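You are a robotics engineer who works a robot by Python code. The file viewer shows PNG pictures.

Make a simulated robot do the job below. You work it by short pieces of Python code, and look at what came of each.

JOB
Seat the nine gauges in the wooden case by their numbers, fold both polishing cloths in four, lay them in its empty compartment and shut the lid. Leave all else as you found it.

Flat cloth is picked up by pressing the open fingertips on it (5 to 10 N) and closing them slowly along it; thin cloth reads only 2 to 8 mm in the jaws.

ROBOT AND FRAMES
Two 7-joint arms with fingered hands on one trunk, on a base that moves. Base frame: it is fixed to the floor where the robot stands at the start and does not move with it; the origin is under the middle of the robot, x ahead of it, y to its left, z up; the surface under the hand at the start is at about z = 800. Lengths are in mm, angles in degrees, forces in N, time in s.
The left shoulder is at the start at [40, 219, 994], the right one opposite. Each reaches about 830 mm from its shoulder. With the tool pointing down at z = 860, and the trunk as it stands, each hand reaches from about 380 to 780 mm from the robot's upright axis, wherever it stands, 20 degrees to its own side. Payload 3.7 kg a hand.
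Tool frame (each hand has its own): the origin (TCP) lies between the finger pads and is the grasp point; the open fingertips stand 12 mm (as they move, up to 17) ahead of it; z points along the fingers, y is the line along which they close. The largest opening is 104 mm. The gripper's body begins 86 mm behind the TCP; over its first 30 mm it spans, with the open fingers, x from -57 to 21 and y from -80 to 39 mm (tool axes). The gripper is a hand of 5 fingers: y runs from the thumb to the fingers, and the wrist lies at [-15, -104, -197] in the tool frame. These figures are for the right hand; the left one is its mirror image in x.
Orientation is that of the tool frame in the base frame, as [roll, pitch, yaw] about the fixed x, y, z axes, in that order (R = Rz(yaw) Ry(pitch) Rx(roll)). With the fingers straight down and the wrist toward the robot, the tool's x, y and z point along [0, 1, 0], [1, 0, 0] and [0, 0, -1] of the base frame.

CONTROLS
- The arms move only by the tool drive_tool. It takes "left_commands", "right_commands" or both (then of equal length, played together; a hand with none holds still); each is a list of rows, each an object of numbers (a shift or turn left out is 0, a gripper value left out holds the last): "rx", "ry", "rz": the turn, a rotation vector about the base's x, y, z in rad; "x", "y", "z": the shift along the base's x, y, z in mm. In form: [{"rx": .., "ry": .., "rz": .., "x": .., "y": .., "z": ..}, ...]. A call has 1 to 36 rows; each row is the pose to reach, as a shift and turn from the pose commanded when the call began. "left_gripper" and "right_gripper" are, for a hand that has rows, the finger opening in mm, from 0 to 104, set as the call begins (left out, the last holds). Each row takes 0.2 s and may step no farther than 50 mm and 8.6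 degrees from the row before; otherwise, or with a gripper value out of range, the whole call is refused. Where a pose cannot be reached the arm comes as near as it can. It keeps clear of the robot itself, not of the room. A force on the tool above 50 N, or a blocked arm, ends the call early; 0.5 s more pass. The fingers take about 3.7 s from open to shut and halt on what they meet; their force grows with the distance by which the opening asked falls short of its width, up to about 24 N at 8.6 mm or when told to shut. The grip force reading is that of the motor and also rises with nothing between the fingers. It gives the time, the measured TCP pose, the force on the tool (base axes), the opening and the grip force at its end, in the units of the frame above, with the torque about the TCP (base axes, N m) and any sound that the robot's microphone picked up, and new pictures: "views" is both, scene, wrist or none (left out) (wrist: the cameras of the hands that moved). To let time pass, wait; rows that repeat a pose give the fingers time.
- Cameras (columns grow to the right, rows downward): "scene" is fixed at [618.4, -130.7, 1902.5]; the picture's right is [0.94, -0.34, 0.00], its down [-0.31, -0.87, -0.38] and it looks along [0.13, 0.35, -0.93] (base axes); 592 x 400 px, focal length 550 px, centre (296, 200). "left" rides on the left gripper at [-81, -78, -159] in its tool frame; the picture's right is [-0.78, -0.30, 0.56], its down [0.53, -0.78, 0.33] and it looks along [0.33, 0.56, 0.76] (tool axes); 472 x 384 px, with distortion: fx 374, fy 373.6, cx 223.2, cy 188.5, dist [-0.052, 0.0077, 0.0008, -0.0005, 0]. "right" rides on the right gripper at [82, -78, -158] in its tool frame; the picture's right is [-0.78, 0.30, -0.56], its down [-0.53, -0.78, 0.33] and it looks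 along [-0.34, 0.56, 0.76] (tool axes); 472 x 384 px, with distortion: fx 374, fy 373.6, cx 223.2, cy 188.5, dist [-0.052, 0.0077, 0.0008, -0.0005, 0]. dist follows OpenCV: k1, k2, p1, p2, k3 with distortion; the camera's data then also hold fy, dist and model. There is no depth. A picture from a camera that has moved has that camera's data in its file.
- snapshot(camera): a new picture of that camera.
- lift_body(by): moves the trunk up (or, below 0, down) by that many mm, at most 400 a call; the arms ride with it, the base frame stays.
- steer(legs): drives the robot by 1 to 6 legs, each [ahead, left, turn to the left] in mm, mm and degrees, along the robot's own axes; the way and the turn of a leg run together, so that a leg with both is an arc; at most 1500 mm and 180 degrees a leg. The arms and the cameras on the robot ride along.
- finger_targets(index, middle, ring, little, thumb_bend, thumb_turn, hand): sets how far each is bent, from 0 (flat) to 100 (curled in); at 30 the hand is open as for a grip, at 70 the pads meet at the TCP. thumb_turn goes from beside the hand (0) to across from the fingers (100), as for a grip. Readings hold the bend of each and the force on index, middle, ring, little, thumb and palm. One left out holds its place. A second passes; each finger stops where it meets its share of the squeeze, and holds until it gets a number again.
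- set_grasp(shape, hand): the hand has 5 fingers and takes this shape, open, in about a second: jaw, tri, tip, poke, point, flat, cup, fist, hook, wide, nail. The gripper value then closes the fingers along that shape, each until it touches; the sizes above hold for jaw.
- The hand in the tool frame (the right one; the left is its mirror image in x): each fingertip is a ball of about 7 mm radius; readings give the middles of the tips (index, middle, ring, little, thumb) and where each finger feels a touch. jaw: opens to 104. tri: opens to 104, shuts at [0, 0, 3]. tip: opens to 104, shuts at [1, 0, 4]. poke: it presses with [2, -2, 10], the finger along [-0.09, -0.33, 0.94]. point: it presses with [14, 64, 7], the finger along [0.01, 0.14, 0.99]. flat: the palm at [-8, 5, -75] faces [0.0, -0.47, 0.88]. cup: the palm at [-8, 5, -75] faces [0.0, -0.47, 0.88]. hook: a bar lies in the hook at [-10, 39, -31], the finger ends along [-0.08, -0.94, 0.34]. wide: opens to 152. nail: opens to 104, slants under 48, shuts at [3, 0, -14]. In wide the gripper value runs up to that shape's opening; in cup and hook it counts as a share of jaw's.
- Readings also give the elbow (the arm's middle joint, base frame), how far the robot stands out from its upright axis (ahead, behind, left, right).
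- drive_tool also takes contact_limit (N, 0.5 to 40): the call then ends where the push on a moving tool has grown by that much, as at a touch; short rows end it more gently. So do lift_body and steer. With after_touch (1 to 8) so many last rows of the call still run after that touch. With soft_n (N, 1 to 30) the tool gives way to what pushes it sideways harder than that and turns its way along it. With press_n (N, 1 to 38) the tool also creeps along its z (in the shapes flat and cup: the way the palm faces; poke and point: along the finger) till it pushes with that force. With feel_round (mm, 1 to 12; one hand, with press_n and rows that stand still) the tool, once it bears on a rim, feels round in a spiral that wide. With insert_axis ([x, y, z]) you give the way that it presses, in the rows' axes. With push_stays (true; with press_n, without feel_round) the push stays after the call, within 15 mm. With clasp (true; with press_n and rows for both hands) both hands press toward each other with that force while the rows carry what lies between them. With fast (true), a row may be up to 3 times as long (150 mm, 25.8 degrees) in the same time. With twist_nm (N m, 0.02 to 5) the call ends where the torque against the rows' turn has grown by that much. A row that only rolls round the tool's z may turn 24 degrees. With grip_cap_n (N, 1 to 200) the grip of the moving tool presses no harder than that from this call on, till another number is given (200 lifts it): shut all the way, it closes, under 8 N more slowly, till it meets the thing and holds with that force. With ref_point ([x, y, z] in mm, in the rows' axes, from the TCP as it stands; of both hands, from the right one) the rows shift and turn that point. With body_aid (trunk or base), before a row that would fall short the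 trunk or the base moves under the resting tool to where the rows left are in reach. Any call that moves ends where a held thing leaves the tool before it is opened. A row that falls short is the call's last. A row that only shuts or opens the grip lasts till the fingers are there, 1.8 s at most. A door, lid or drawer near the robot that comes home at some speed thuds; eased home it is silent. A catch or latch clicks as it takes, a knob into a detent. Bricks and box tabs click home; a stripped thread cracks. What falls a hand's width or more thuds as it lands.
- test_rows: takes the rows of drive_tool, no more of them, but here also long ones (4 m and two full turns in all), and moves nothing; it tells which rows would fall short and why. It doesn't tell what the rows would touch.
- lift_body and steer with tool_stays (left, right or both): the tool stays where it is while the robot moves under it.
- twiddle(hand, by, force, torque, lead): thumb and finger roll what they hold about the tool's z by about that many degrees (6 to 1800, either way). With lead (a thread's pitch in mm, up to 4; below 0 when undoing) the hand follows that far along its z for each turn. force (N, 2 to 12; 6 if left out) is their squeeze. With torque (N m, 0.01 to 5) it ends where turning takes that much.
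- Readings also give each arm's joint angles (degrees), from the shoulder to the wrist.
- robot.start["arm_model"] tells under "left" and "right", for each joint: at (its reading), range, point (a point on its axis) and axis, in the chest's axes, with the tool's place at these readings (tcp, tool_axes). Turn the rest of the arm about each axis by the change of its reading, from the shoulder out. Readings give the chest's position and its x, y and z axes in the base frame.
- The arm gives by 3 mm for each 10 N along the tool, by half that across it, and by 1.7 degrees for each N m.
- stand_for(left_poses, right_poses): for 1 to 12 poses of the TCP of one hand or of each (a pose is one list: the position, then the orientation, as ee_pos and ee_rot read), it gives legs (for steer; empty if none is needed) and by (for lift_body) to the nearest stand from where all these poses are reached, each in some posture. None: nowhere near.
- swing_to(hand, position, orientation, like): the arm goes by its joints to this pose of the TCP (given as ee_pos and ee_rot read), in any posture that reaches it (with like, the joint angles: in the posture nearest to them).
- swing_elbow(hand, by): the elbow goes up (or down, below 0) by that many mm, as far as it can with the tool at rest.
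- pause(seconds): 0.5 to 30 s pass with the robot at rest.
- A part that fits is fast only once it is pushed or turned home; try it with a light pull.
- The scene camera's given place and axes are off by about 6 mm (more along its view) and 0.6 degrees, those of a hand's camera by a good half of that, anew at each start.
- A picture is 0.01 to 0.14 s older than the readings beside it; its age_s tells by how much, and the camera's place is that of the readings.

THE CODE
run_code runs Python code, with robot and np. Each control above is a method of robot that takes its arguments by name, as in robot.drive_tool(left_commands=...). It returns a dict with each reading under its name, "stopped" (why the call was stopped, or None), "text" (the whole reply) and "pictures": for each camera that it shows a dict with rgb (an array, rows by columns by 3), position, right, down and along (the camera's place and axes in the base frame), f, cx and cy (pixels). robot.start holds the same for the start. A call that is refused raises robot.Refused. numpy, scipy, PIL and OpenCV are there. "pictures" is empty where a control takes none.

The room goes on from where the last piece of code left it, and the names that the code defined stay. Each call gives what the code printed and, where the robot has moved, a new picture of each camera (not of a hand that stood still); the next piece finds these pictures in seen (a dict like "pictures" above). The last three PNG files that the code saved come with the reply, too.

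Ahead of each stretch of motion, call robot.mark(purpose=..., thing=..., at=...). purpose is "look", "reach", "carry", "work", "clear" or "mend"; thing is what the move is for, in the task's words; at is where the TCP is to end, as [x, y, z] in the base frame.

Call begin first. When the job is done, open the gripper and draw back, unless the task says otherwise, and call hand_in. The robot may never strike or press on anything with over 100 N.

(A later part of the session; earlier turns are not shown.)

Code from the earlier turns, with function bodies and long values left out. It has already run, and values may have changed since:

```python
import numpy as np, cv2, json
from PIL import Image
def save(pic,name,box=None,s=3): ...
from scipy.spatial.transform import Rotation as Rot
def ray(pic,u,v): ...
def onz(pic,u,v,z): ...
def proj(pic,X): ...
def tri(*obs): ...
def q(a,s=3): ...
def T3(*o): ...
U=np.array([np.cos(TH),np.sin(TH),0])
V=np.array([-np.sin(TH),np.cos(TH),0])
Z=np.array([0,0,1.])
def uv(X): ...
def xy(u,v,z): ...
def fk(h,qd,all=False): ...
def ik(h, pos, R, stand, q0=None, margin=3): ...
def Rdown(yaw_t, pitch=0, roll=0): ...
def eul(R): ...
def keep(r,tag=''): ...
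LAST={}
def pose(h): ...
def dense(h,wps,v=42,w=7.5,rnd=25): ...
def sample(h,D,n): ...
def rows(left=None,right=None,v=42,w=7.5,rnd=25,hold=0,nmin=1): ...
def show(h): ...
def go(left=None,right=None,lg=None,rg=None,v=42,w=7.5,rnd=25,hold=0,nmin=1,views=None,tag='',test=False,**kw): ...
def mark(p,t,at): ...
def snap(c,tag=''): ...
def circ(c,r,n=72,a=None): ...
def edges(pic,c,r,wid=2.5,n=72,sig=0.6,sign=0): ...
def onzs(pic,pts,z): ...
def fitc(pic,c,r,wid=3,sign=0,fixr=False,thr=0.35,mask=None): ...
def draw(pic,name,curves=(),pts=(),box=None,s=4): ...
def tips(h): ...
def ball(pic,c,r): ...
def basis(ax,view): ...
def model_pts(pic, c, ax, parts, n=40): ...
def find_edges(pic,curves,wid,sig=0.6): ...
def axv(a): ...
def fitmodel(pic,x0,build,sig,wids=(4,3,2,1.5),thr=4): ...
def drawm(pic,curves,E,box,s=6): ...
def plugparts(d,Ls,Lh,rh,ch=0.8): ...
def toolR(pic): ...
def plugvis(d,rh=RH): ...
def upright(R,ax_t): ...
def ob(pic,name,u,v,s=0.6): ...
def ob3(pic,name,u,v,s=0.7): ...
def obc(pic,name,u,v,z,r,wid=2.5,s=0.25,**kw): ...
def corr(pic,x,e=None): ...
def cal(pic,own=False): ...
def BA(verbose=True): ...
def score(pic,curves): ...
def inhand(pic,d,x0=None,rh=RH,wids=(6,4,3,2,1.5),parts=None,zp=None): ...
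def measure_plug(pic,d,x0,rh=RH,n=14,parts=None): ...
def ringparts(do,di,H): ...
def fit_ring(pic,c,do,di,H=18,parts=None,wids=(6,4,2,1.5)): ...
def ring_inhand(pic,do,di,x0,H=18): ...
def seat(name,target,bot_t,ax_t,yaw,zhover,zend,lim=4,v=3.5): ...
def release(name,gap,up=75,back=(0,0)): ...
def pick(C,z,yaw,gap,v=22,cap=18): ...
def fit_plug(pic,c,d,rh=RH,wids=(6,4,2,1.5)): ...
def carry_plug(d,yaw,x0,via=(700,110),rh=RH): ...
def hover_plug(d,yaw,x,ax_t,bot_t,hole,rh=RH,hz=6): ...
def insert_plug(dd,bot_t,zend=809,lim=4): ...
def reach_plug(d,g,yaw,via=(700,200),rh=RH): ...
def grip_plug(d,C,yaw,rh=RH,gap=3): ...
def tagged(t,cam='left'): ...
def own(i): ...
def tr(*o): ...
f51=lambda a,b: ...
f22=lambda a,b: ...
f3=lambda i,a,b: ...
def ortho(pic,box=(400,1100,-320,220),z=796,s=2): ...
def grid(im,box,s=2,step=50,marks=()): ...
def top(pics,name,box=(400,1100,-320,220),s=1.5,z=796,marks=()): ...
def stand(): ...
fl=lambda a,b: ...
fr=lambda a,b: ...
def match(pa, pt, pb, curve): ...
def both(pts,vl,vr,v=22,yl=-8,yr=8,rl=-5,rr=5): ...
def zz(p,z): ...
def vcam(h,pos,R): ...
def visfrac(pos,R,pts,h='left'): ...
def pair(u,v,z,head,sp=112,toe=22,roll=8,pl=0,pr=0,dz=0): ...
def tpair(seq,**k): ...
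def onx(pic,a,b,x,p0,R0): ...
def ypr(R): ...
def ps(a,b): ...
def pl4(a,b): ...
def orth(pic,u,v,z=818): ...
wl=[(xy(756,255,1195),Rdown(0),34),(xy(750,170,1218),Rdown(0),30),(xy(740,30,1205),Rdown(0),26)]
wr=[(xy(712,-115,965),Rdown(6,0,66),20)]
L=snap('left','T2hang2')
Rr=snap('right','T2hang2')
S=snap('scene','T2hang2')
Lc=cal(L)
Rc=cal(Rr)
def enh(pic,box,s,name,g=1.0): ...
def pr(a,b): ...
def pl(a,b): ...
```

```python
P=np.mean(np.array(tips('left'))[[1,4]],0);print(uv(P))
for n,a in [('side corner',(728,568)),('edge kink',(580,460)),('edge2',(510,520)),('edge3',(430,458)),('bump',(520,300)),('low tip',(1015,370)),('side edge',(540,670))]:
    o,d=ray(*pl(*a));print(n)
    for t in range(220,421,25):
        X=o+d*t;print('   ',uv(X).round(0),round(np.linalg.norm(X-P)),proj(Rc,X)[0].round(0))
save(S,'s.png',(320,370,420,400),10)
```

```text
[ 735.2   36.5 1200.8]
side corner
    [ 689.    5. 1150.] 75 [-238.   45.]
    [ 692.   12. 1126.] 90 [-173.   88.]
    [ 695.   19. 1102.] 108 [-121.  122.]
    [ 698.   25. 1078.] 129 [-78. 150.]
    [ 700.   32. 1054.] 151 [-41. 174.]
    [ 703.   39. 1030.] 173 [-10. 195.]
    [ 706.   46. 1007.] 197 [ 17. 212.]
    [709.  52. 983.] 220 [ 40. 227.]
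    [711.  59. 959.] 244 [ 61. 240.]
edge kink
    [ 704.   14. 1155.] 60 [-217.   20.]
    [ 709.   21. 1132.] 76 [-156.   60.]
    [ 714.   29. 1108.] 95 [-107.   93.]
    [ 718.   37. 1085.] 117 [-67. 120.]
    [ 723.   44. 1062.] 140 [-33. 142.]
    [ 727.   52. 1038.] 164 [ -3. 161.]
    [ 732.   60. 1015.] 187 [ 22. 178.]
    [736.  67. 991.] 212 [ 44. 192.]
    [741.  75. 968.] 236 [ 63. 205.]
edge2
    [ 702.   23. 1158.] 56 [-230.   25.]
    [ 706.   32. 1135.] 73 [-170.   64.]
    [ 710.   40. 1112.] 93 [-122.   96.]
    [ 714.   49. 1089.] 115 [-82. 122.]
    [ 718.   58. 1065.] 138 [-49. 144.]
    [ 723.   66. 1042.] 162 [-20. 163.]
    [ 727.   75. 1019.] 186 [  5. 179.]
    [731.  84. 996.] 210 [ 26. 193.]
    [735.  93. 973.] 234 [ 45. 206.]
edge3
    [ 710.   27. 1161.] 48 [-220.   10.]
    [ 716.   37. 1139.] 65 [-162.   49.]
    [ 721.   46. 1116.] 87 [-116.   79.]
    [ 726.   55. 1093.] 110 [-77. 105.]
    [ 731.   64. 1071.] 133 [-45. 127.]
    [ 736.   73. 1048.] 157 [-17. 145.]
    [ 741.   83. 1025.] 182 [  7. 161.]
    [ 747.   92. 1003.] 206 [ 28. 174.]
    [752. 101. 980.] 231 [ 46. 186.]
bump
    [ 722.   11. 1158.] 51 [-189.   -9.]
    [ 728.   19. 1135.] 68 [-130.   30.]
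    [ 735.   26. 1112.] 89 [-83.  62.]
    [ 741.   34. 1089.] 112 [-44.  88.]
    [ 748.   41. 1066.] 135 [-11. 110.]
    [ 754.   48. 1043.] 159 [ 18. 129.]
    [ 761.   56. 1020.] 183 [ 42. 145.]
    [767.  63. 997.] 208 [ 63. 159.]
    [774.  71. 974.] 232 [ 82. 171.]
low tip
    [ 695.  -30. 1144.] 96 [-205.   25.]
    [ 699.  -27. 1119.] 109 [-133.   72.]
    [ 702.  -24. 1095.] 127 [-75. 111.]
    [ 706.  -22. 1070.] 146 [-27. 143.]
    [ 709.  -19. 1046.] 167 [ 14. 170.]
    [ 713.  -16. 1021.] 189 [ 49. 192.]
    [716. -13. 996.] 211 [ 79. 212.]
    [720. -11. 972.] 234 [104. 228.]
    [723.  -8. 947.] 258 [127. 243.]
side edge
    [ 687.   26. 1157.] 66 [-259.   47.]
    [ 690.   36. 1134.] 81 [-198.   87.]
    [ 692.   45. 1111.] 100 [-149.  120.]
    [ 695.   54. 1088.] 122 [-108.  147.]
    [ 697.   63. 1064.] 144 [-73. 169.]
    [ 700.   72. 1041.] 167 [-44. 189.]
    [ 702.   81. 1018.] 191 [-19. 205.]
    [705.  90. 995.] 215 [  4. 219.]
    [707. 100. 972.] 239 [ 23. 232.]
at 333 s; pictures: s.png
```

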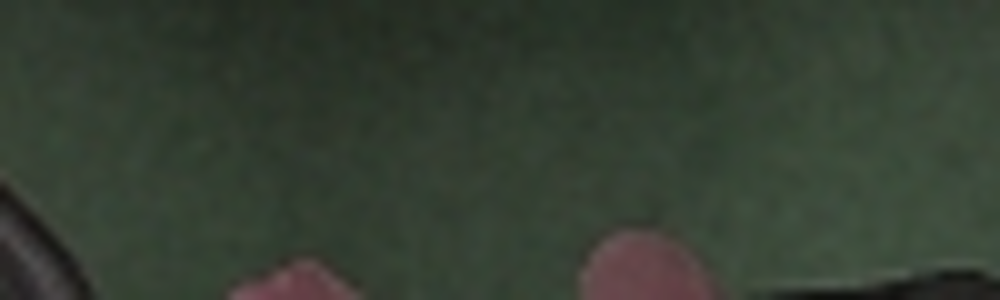

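```python
r=go(right=[(xy(690,-85,1068),Rdown(5,0,66),26)],views='wrist',tag='T2side')
Rr=LAST['right'];Rc=cal(Rr);L=snap('left','T2side');Lc=cal(L)
enh(L,(200,234,430,384),5,'l.png');enh(Rr,(0,30,280,384),3.2,'r.png')
```

```text
t 335.0 rows 6 stopped: None {}
right uv [ 689.7  -84.7 1068.7] rot [179.7 -66.3  76.8] F [-0.4 -0.5 -0.3] gap 32.3 gF 0.0 ff [0.1, 0.0, 0.0, 0.1, 0.0, 0.0] q [ 105.   52.  -84.  102.  -51.   38. -131.]
at 335 s; pictures: scene, right, l.png, r.png
```

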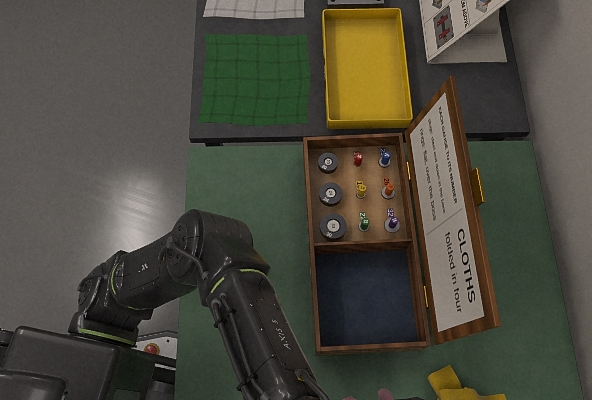

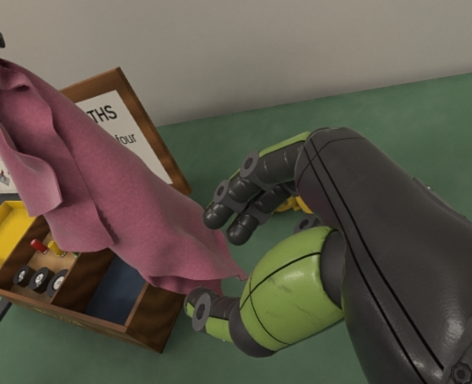

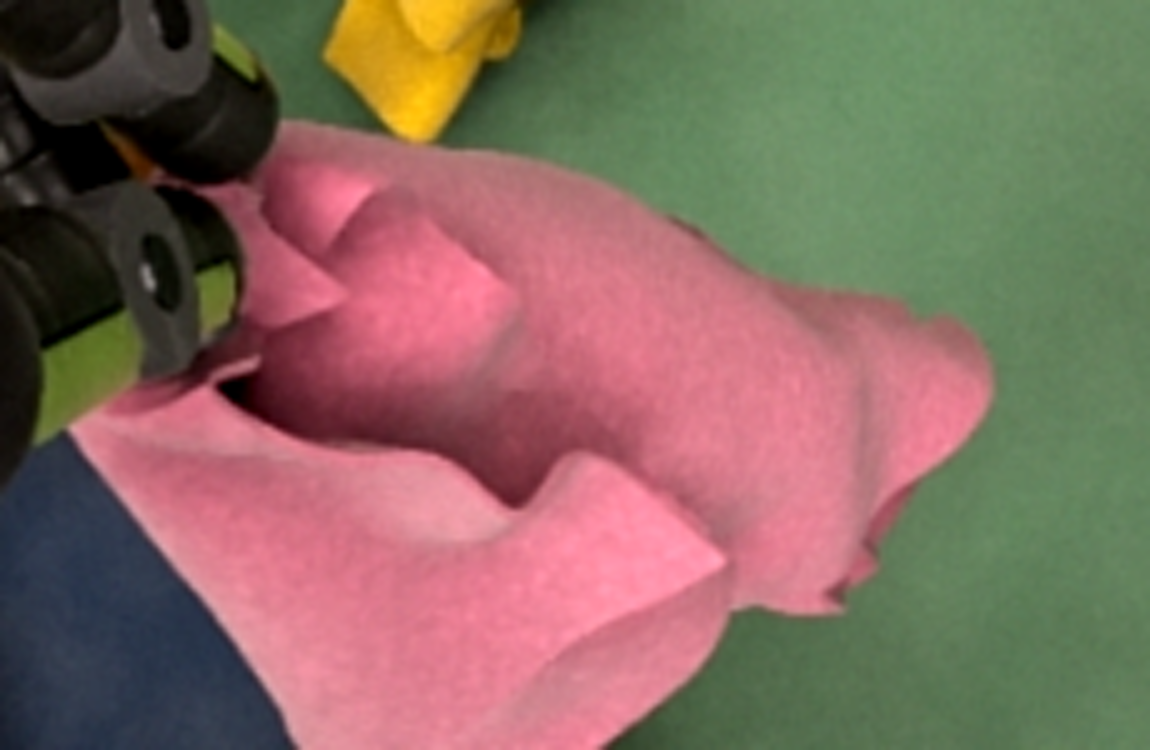

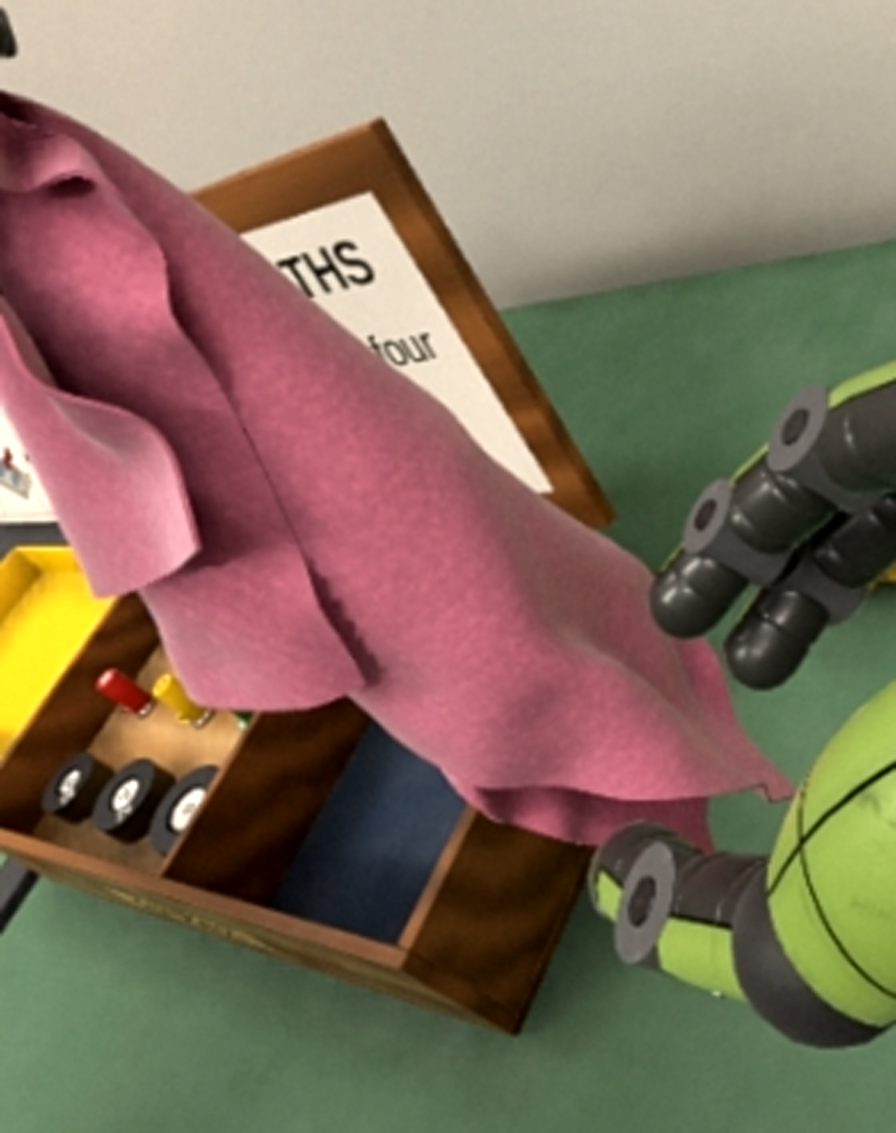

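```python
def pr(a,b): return (Rc,q(a,3.2),30+q(b,3.2))
def pl(a,b): return (Lc,200+q(a,5),234+q(b,5))
def epi(pa,picb,conv,rng=range(160,341,20)):
    o,d=ray(*pa)
    for t in rng:
        X=o+d*t;print('   ',uv(X).round(0),conv(proj(picb,X)[0]).round(0))
cl=lambda p:(p-[200,234]+.5)*5
for n,a,b in [('corner',(200,550),(724,562)),('kink',(155,428),(580,455)),('kink2',(52,385),(505,535))]:
    X,e=tri(pr(*a),pl(*b));print(n,uv(X),e)
for n,a in [('side edge',(140,585)),('side edge2',(98,596)),('corner2',(365,685)),('e2',(305,560)),('lobe',(200,705))]:
    print(n);epi(pr(*a),Lc,cl,range(220,341,15))
```

```text
corner [ 693.9   15.4 1114.9] [0.4, 0.4]
kink [ 708.5   20.2 1134.9] [0.5, 0.5]
kink2 [ 702.2   25.6 1152.9] [0.8, 0.8]
side edge
    [ 675.   -8. 1130.] [958. 655.]
    [ 678.    5. 1125.] [842. 667.]
    [ 682.   19. 1119.] [736. 677.]
    [ 686.   32. 1113.] [640. 686.]
    [ 689.   46. 1108.] [552. 694.]
    [ 693.   59. 1102.] [471. 701.]
    [ 697.   72. 1097.] [397. 707.]
    [ 701.   86. 1091.] [329. 713.]
    [ 704.   99. 1086.] [266. 718.]
side edge2
    [ 670.   -5. 1134.] [952. 713.]
    [ 673.    8. 1128.] [833. 726.]
    [ 676.   22. 1123.] [725. 737.]
    [ 680.   35. 1118.] [626. 747.]
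    [ 683.   49. 1112.] [536. 756.]
    [ 687.   63. 1107.] [453. 763.]
    [ 690.   76. 1102.] [377. 770.]
    [ 693.   90. 1096.] [307. 777.]
    [ 697.  104. 1091.] [242. 782.]
corner2
    [ 679.  -28. 1095.] [1151.  541.]
    [ 683.  -16. 1087.] [1050.  550.]
    [ 687.   -4. 1079.] [959. 558.]
    [ 691.    8. 1071.] [876. 565.]
    [ 695.   20. 1063.] [800. 571.]
    [ 699.   32. 1055.] [731. 577.]
    [ 703.   44. 1047.] [667. 582.]
    [ 707.   56. 1039.] [608. 587.]
    [ 711.   68. 1031.] [554. 591.]
e2
    [ 692.  -21. 1114.] [1011.  456.]
    [ 697.   -9. 1108.] [904. 464.]
    [ 702.    4. 1101.] [808. 471.]
    [ 706.   16. 1095.] [720. 477.]
    [ 711.   29. 1088.] [640. 482.]
    [ 716.   41. 1081.] [567. 487.]
    [ 721.   54. 1075.] [500. 492.]
    [ 726.   67. 1068.] [438. 496.]
    [ 731.   79. 1061.] [381. 500.]
lobe
    [ 663.  -14. 1112.] [1094.  732.]
    [ 666.   -1. 1105.] [983. 745.]
    [ 669.   12. 1098.] [883. 756.]
    [ 672.   25. 1091.] [792. 765.]
    [ 675.   38. 1084.] [709. 774.]
    [ 678.   51. 1078.] [633. 782.]
    [ 681.   64. 1071.] [563. 789.]
    [ 684.   77. 1064.] [498. 796.]
    [ 687.   90. 1057.] [438. 801.]
at 335 s; pictures: none, as the robot has not moved
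```

```python
def hmodel(h,pos,R,g=10):
    # right-hand tool coords
    k=g/2
    S_=[(6,k+7,3,7),(-11,k+7,4,7),(7,k*.8+20,-12,9),(-11,k*.8+24,-10,9),(8,k*.5+33,-36,10),(-11,k*.5+40,-36,10),(10,32,-60,10),(-10,35,-60,10),
        (12,28,-84,12),(-8,28,-84,13),(-28,28,-84,12),(-46,26,-88,12),(-28,27,-40,9),(-28,0,-42,9),(-28,-7,-64,7),(-45,20,-52,9),(-42,-3,-52,9),(-40,-13,-70,7),
        (0,-k-8,2,7),(0,-k*.8-20,-20,10),(0,-k*.4-34,-48,13),(2,-42,-72,21),(0,-42,-100,22),
        (2,10,-105,20),(-36,10,-105,20),(0,-20,-125,22),(-34,-20,-125,22),(-15,-55,-150,36),(-15,-104,-197,52),(85,-85,-168,21),(55,-80,-168,8),(30,-75,-168,8)]
    A=np.array(S_,float)
    if h=='left':A[:,0]*=-1
    return pos+A[:,:3]@R.T,A[:,3]
def hdist(a,b):
    D=np.linalg.norm(a[0][:,None]-b[0][None],axis=2)-a[1][:,None]-b[1][None];i=np.unravel_index(D.argmin(),D.shape);return round(D.min(),1),int(i[0]),int(i[1])
C=xy(693.9,15.4,1114.9)
e1=0.58*U+0.19*V+0.79*Z;e2=-0.08*U+0.97*V-0.24*Z;nn=np.cross(e1,e2);nn/=np.linalg.norm(nn);nn=nn*np.sign(nn@U)
Rg=Rdown(-15,-25,72);G=C+15*e1+16*e2
print(uv(G),uv(nn*100),[uv(100*Rg[:,i]).round(0) for i in range(3)])
hl=hmodel('left',*pose('left'),0);print(hdist(hl,hmodel('right',G,Rg,24)))
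Gp=G-3*nn
pre=Gp-50*e2
go(right=[(pre,Rg),(Gp,Rg)],test=True)
c,rad=hmodel('right',Gp,Rg,22)
for i in (0,1,2,3,4,5,18): print(i,uv(c[i]).round(0))
draw(Rc,'r.png',pts=[proj(Rc,x)[0] for x in list(c[[0,1,18]])+[G]],box=(0,60,200,300),s=4)
draw(Lc,'l.png',pts=[proj(Lc,x)[0] for x in list(c[[0,1,2,3,4,5,18]])+[G]],box=(200,200,472,384),s=4)
```

```text
[ 701.3   33.8 1122.9] [ 81.2  -7.6 -57.8] [array([47., 19., 86.]), array([ 88., -23., -42.]), array([ 12.,  95., -28.])]
(np.float64(58.3), 29, 29)
every row is in reach
right fingertips at the last pose, as now bent (base frame): [[697.0, -197.0, 1121.0], [688.0, -198.0, 1105.0], [633.0, -235.0, 1121.0], [624.0, -240.0, 1114.0], [657.0, -175.0, 1133.0]]
0 [ 718.   34. 1121.]
1 [ 710.   31. 1106.]
2 [ 726.   17. 1122.]
3 [ 721.   15. 1104.]
4 [ 732.   -8. 1125.]
5 [ 729.  -13. 1106.]
18 [ 682.   40. 1132.]
at 335 s; pictures: scene, r.png, l.png
```

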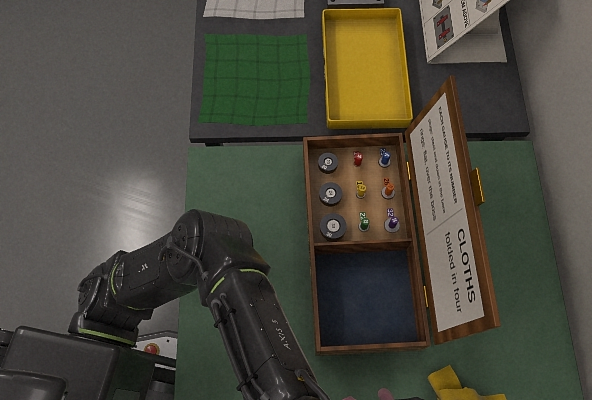

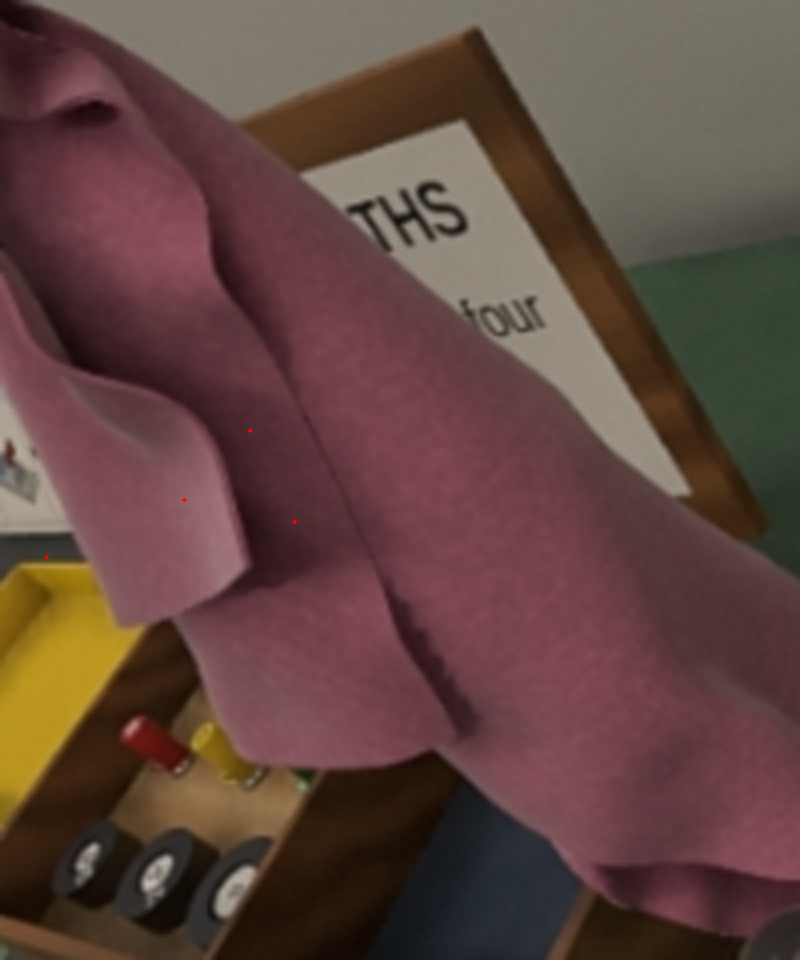

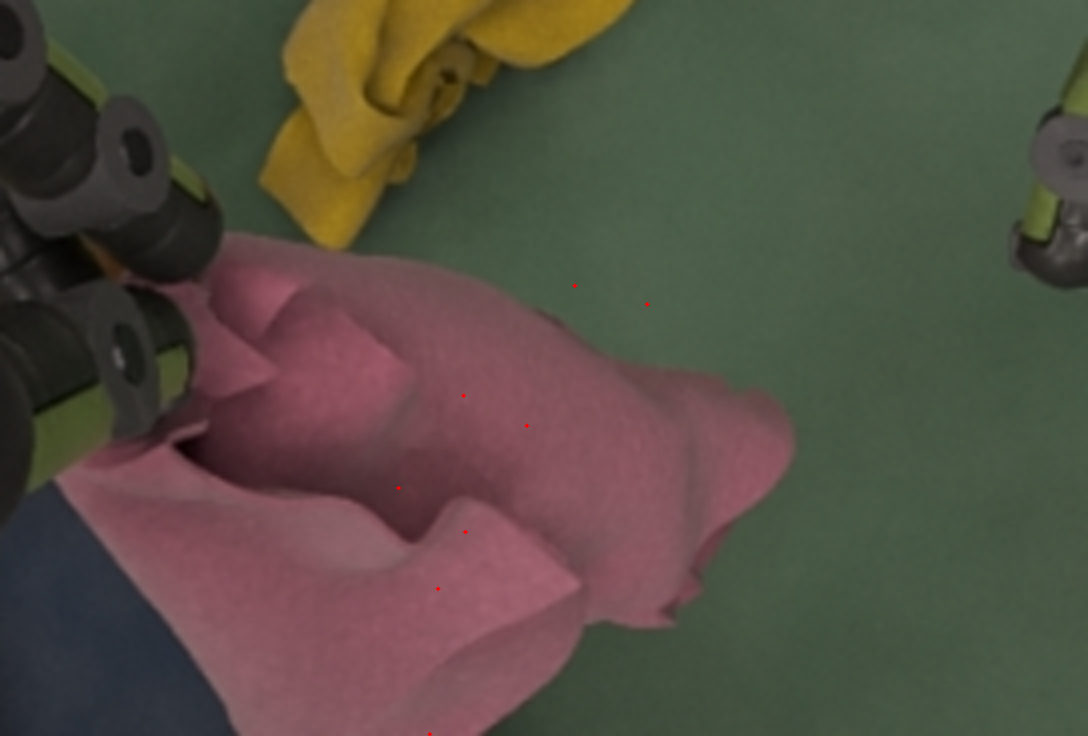

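```python
r=go(right=[(pre,Rg,22),(Gp,Rg,12)],rg=24,rnd=12,views='wrist',tag='Cat')
Rr=LAST['right'];Rc=cal(Rr);L=snap('left','Cat');Lc=cal(L)
enh(L,(200,200,472,384),4,'l.png');enh(Rr,(90,130,350,384),4,'r.png')
```

```text
t 338.2 rows 10 stopped: None {}
right uv [ 699.    34.1 1124.1] rot [-123.4  -59.3    4.1] F [-0.3 -0.6 -0.1] gap 24.4 gF 0.1 ff [0.0, 0.0, 0.0, 0.0, 0.0, 0.1] q [ 133.   32. -104.  102.  -67.   33.  -63.]
at 339 s; pictures: scene, right, l.png, r.png
```

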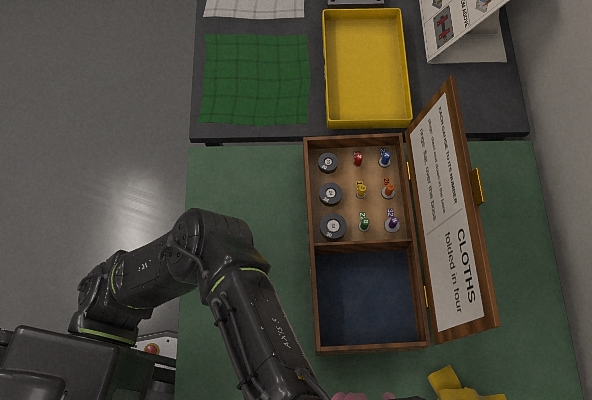

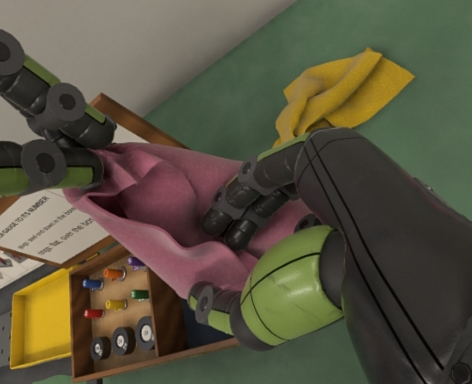

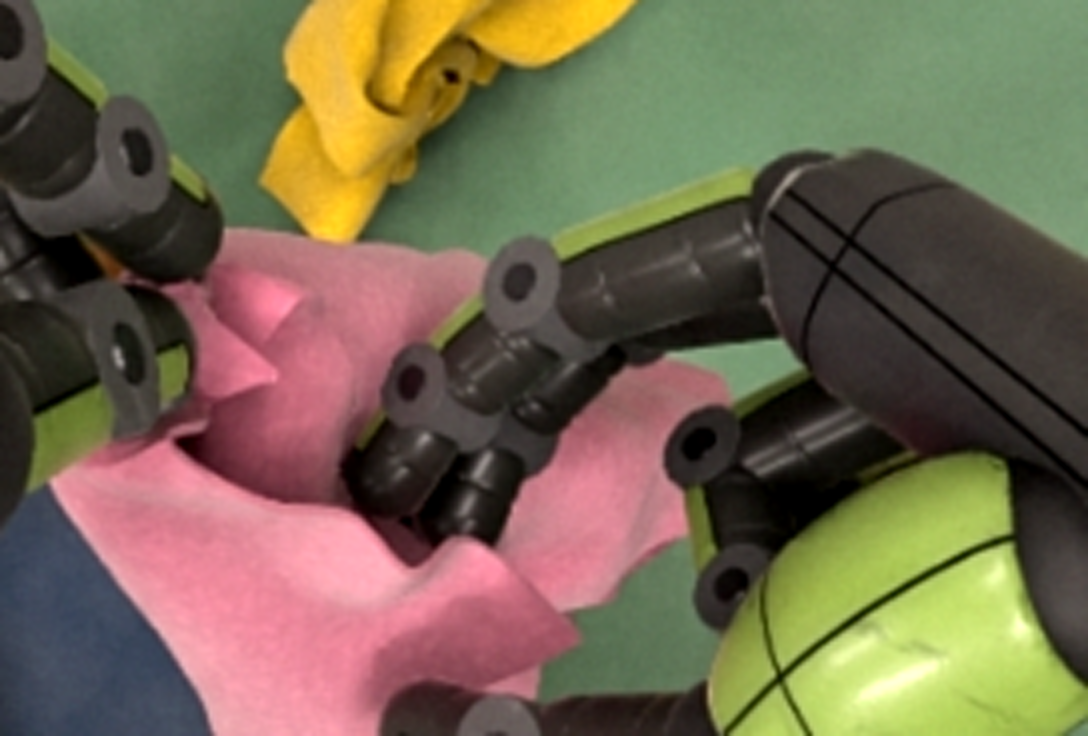

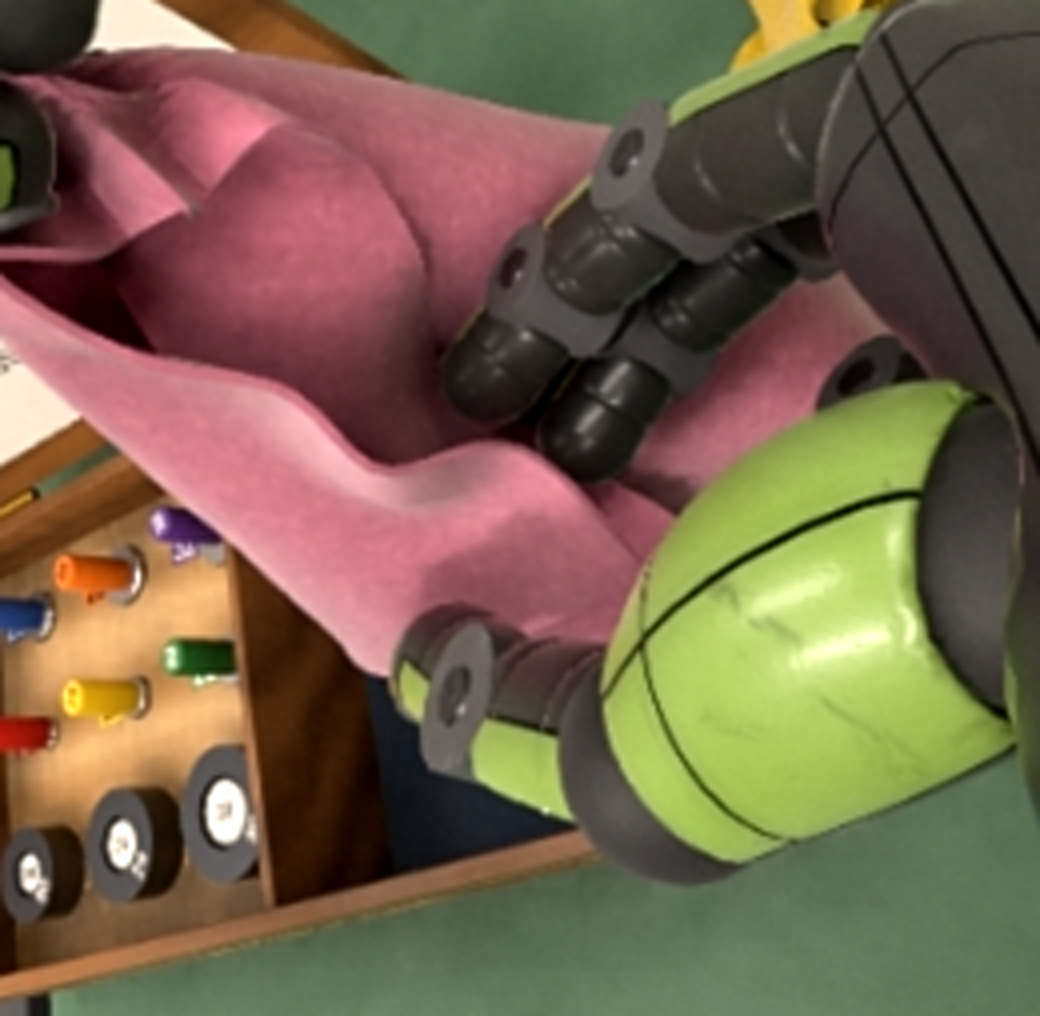

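```python
p,R=pose('right')
r=go(right=[(p,R)],rg=0,grip_cap_n=20,hold=2,views='wrist',tag='Cpinch')
Rr=LAST['right'];L=snap('left','Cpinch')
enh(L,(200,200,472,384),4,'l.png');enh(Rr,(90,130,350,384),4,'r.png')
```

```text
t 341.2 rows 3 stopped: None {}
right uv [ 699.2   34.  1123.9] rot [-123.4  -59.3    4.2] F [-0.4 -0.7 -0.2] gap 0.0 gF 19.9 ff [0.0, 0.1, 0.1, 0.1, 0.1, 0.0] q [ 133.   32. -104.  102.  -67.   33.  -63.]
at 342 s; pictures: scene, right, l.png, r.png
```

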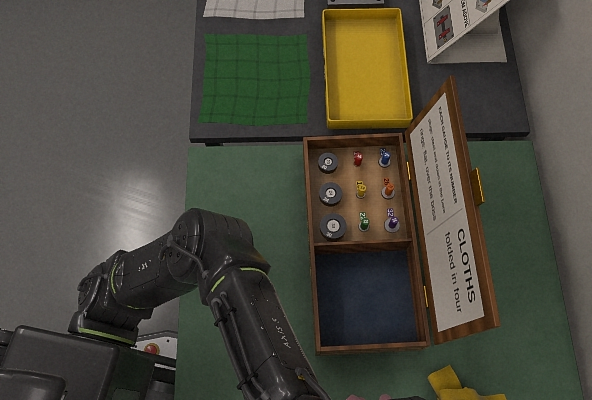

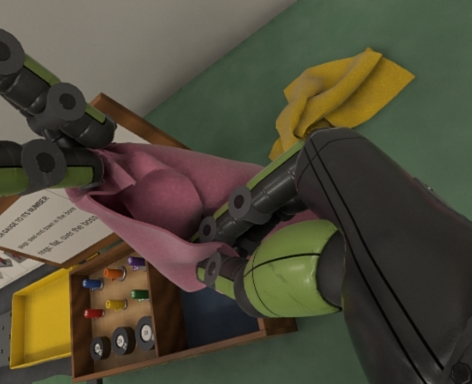

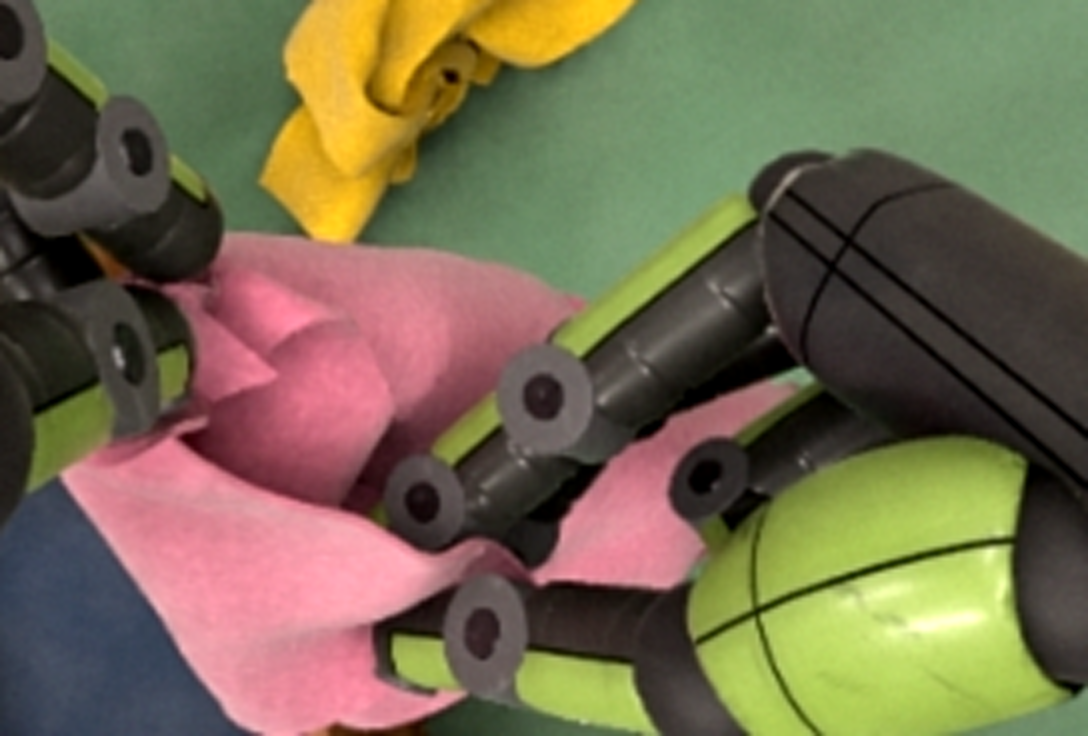

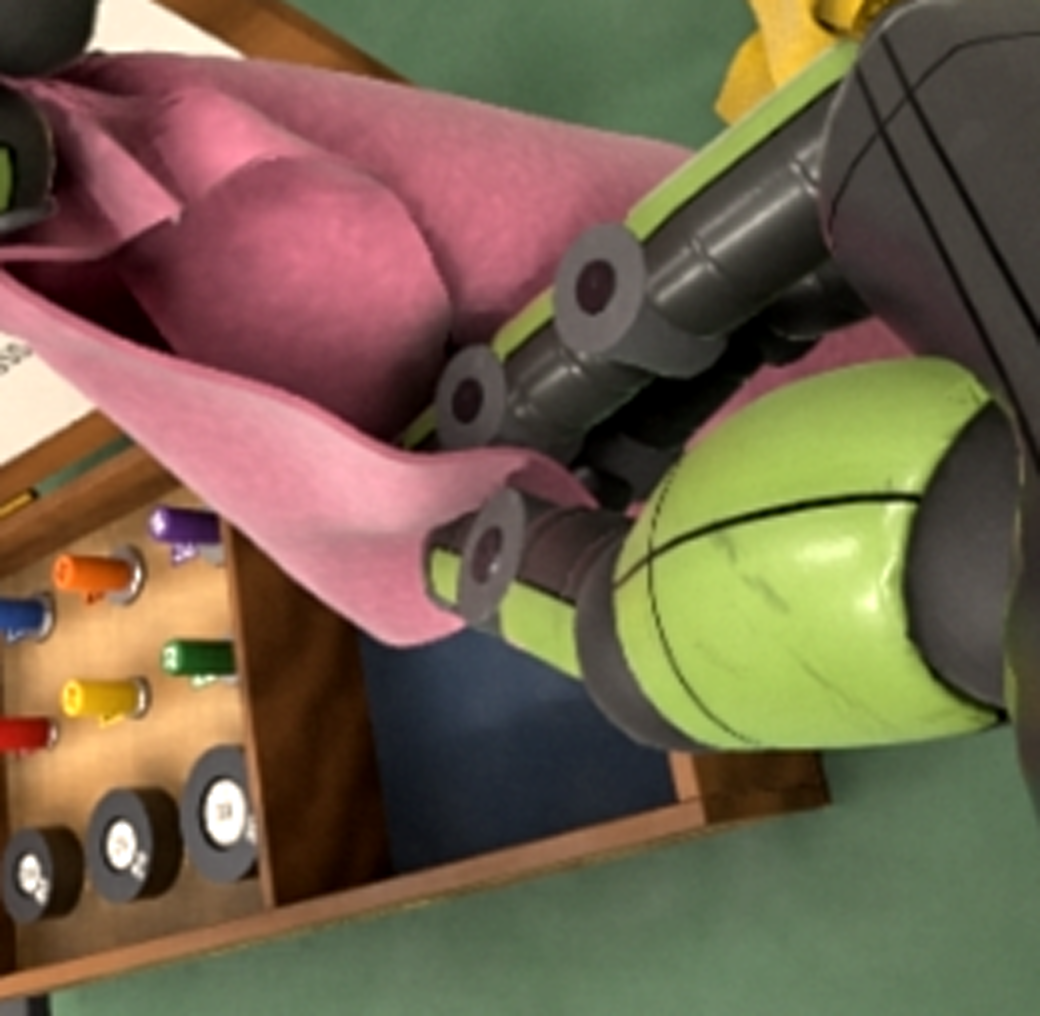

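```python
def rowposes(h,c):
    p0,R0=pose(h);return [(p0+np.array([r.get(k,0) for k in 'xyz']),Rot.from_rotvec([r.get(k,0) for k in('rx','ry','rz')]).as_matrix()@R0) for r in c[h+'_commands']]
def clear(wl,wr,gl=20,gr=20,**k):
    c=rows(wl,wr,**k);n=len(list(c.values())[0])
    A=rowposes('left',c) if wl else [pose('left')]*n;B=rowposes('right',c) if wr else [pose('right')]*n
    d=[hdist(hmodel('left',*a,gl),hmodel('right',*b,gr)) for a,b in zip(A,B)];print('hand gap min',min(d),'rows',n)
wl=[(xy(735,85,1170),Rdown(-3,0,-30)),(xy(716,85,1020),Rdown(-5,0,-60))]
wr=[(xy(712,-40,1165),Rdown(-6,-10,45)),(xy(735,-110,1190),Rdown(5,3,12))]
clear(wl,wr,32,0,v=26,w=6);go(left=wl,right=wr,v=26,w=6,test=True)
p,R=pose('left')
r=go(left=[(p,R)],lg=32,hold=2)
r=go(left=wl,right=wr,v=26,w=6,views='both',tag='Chang',hold=2)
Rr=LAST['right'];Rc=cal(Rr);L=LAST['left'];Lc=cal(L)
save(L,'l.png',None,2.5);save(Rr,'r.png',None,2.5)
```

```text
hand gap min (np.float64(50.3), 18, 0) rows 13
every row is in reach
left fingertips at the last pose, as now bent (base frame): [[703.0, -155.0, 1025.0], [707.0, -147.0, 1009.0], [729.0, -82.0, 1031.0], [732.0, -72.0, 1023.0], [694.0, -145.0, 1016.0]]
right fingertips at the last pose, as now bent (base frame): [[665.0, -326.0, 1189.0], [661.0, -344.0, 1185.0], [645.0, -372.0, 1248.0], [642.0, -385.0, 1252.0], [657.0, -335.0, 1187.0]]
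t 343.7 rows 3 stopped: None {}
left uv [ 740.5   31.  1205.3] rot [179.8   0.   71.1] F [ 0.1  0.7 -0.3] gap 34.6 gF 0.1 ff [0.0, 0.0, 0.0, 0.0, 0.0, 0.1] q [ 143.   12.  -99.   57.  101. -100.   54.]
t 347.7 rows 15 stopped: None {}
left uv [ 716.2   84.6 1019.6] rot [-179.4   59.9   67.2] F [ 1.   1.4 -1.1] gap 34.6 gF 0.0 ff [0.0, 0.1, 0.0, 0.1, 0.0, 0.1] q [117.  71. -97. 124.  87. -36.  93.]
right uv [ 734.9 -110.1 1190. ] rot [176.7 -11.8  77.1] F [-0.3 -0.1 -0.3] gap 0.0 gF 20.2 ff [0.0, 0.0, 0.1, 0.1, 0.1, 0.0] q [ 135.   20.  -93.   59.  -67.   81. -149.]
at 348 s; pictures: scene, right, left, l.png, r.png
```

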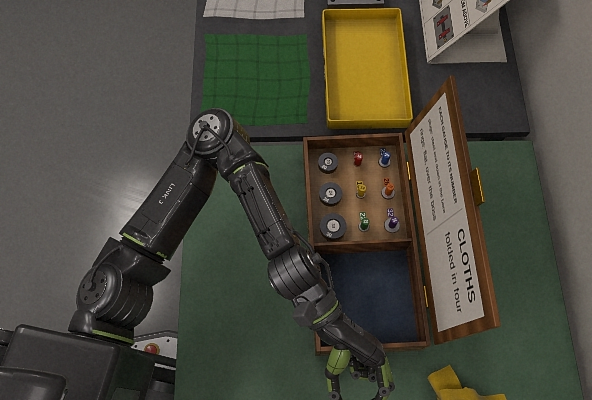

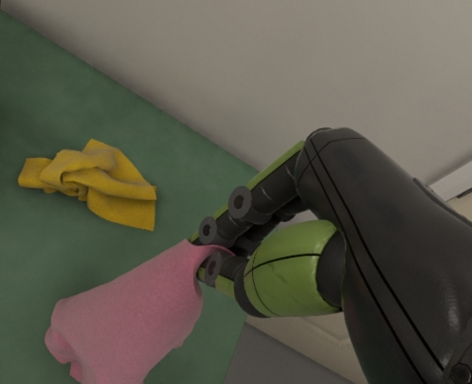

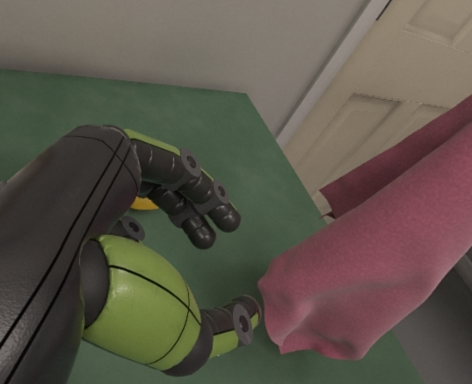

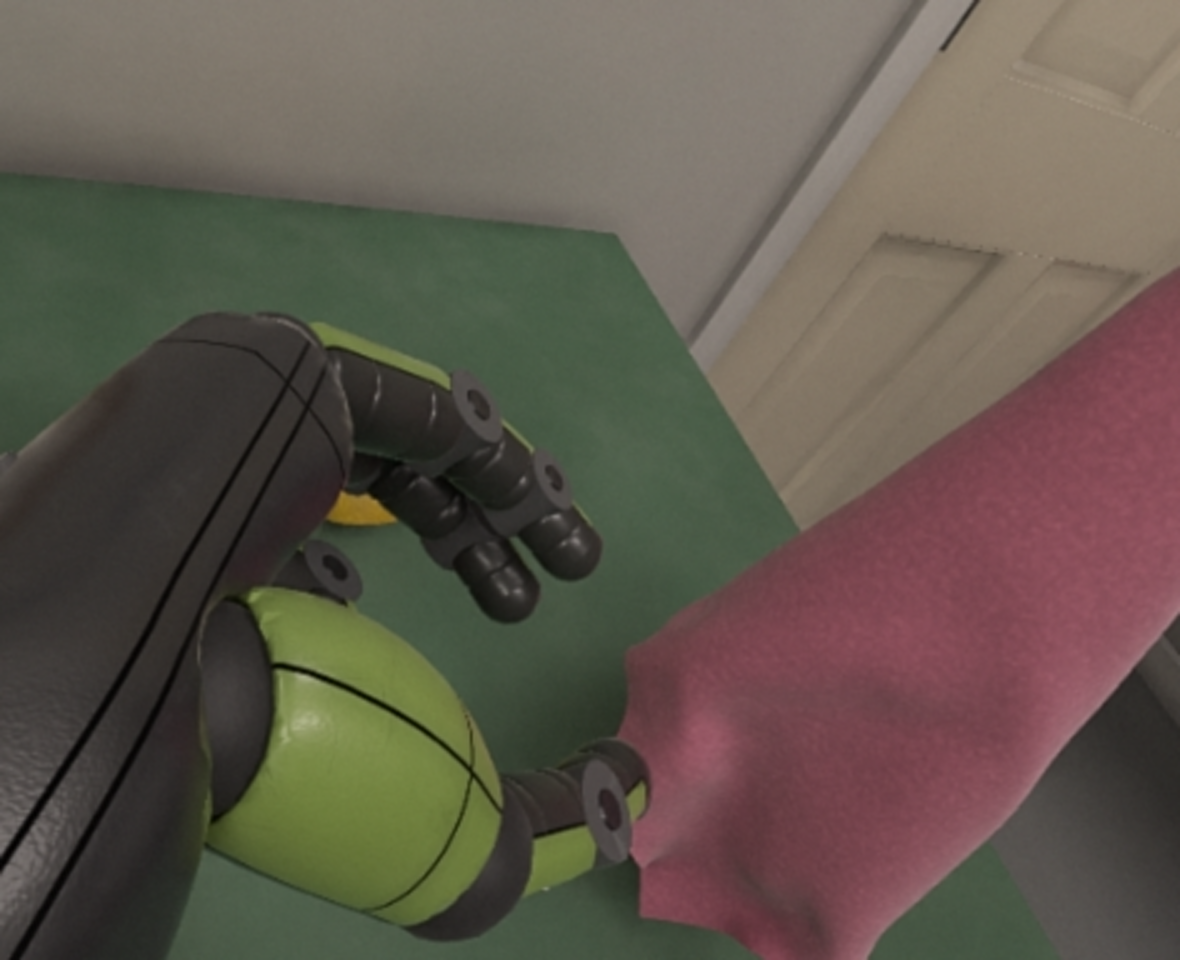

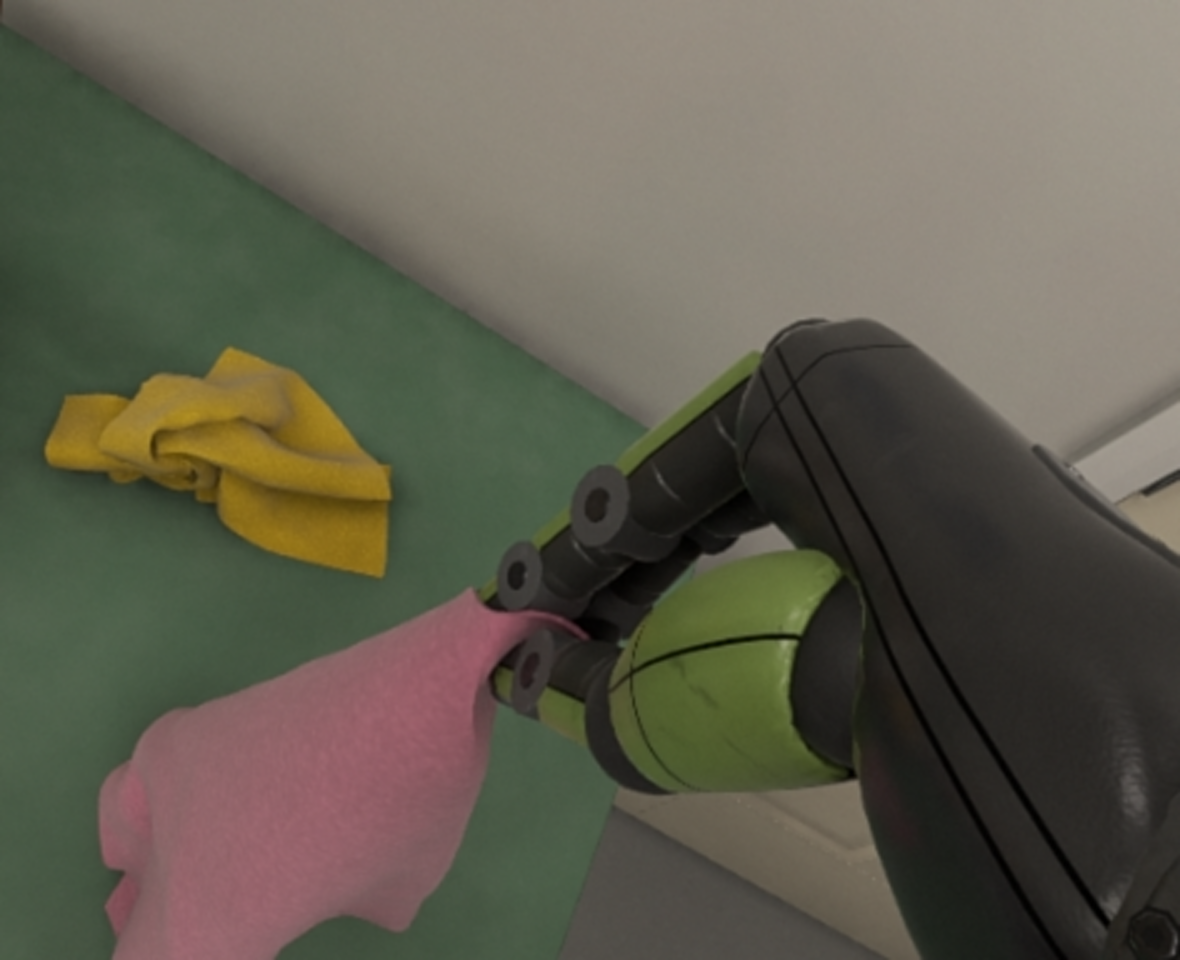

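```python
L=snap('left','Chang2');Rr=snap('right','Chang2');Rc=cal(Rr);Lc=cal(L)
enh(L,(230,60,472,384),3.4,'l.png');enh(Rr,(0,200,260,384),4.5,'r.png')
```

```text
at 353 s; pictures: l.png, r.png
```

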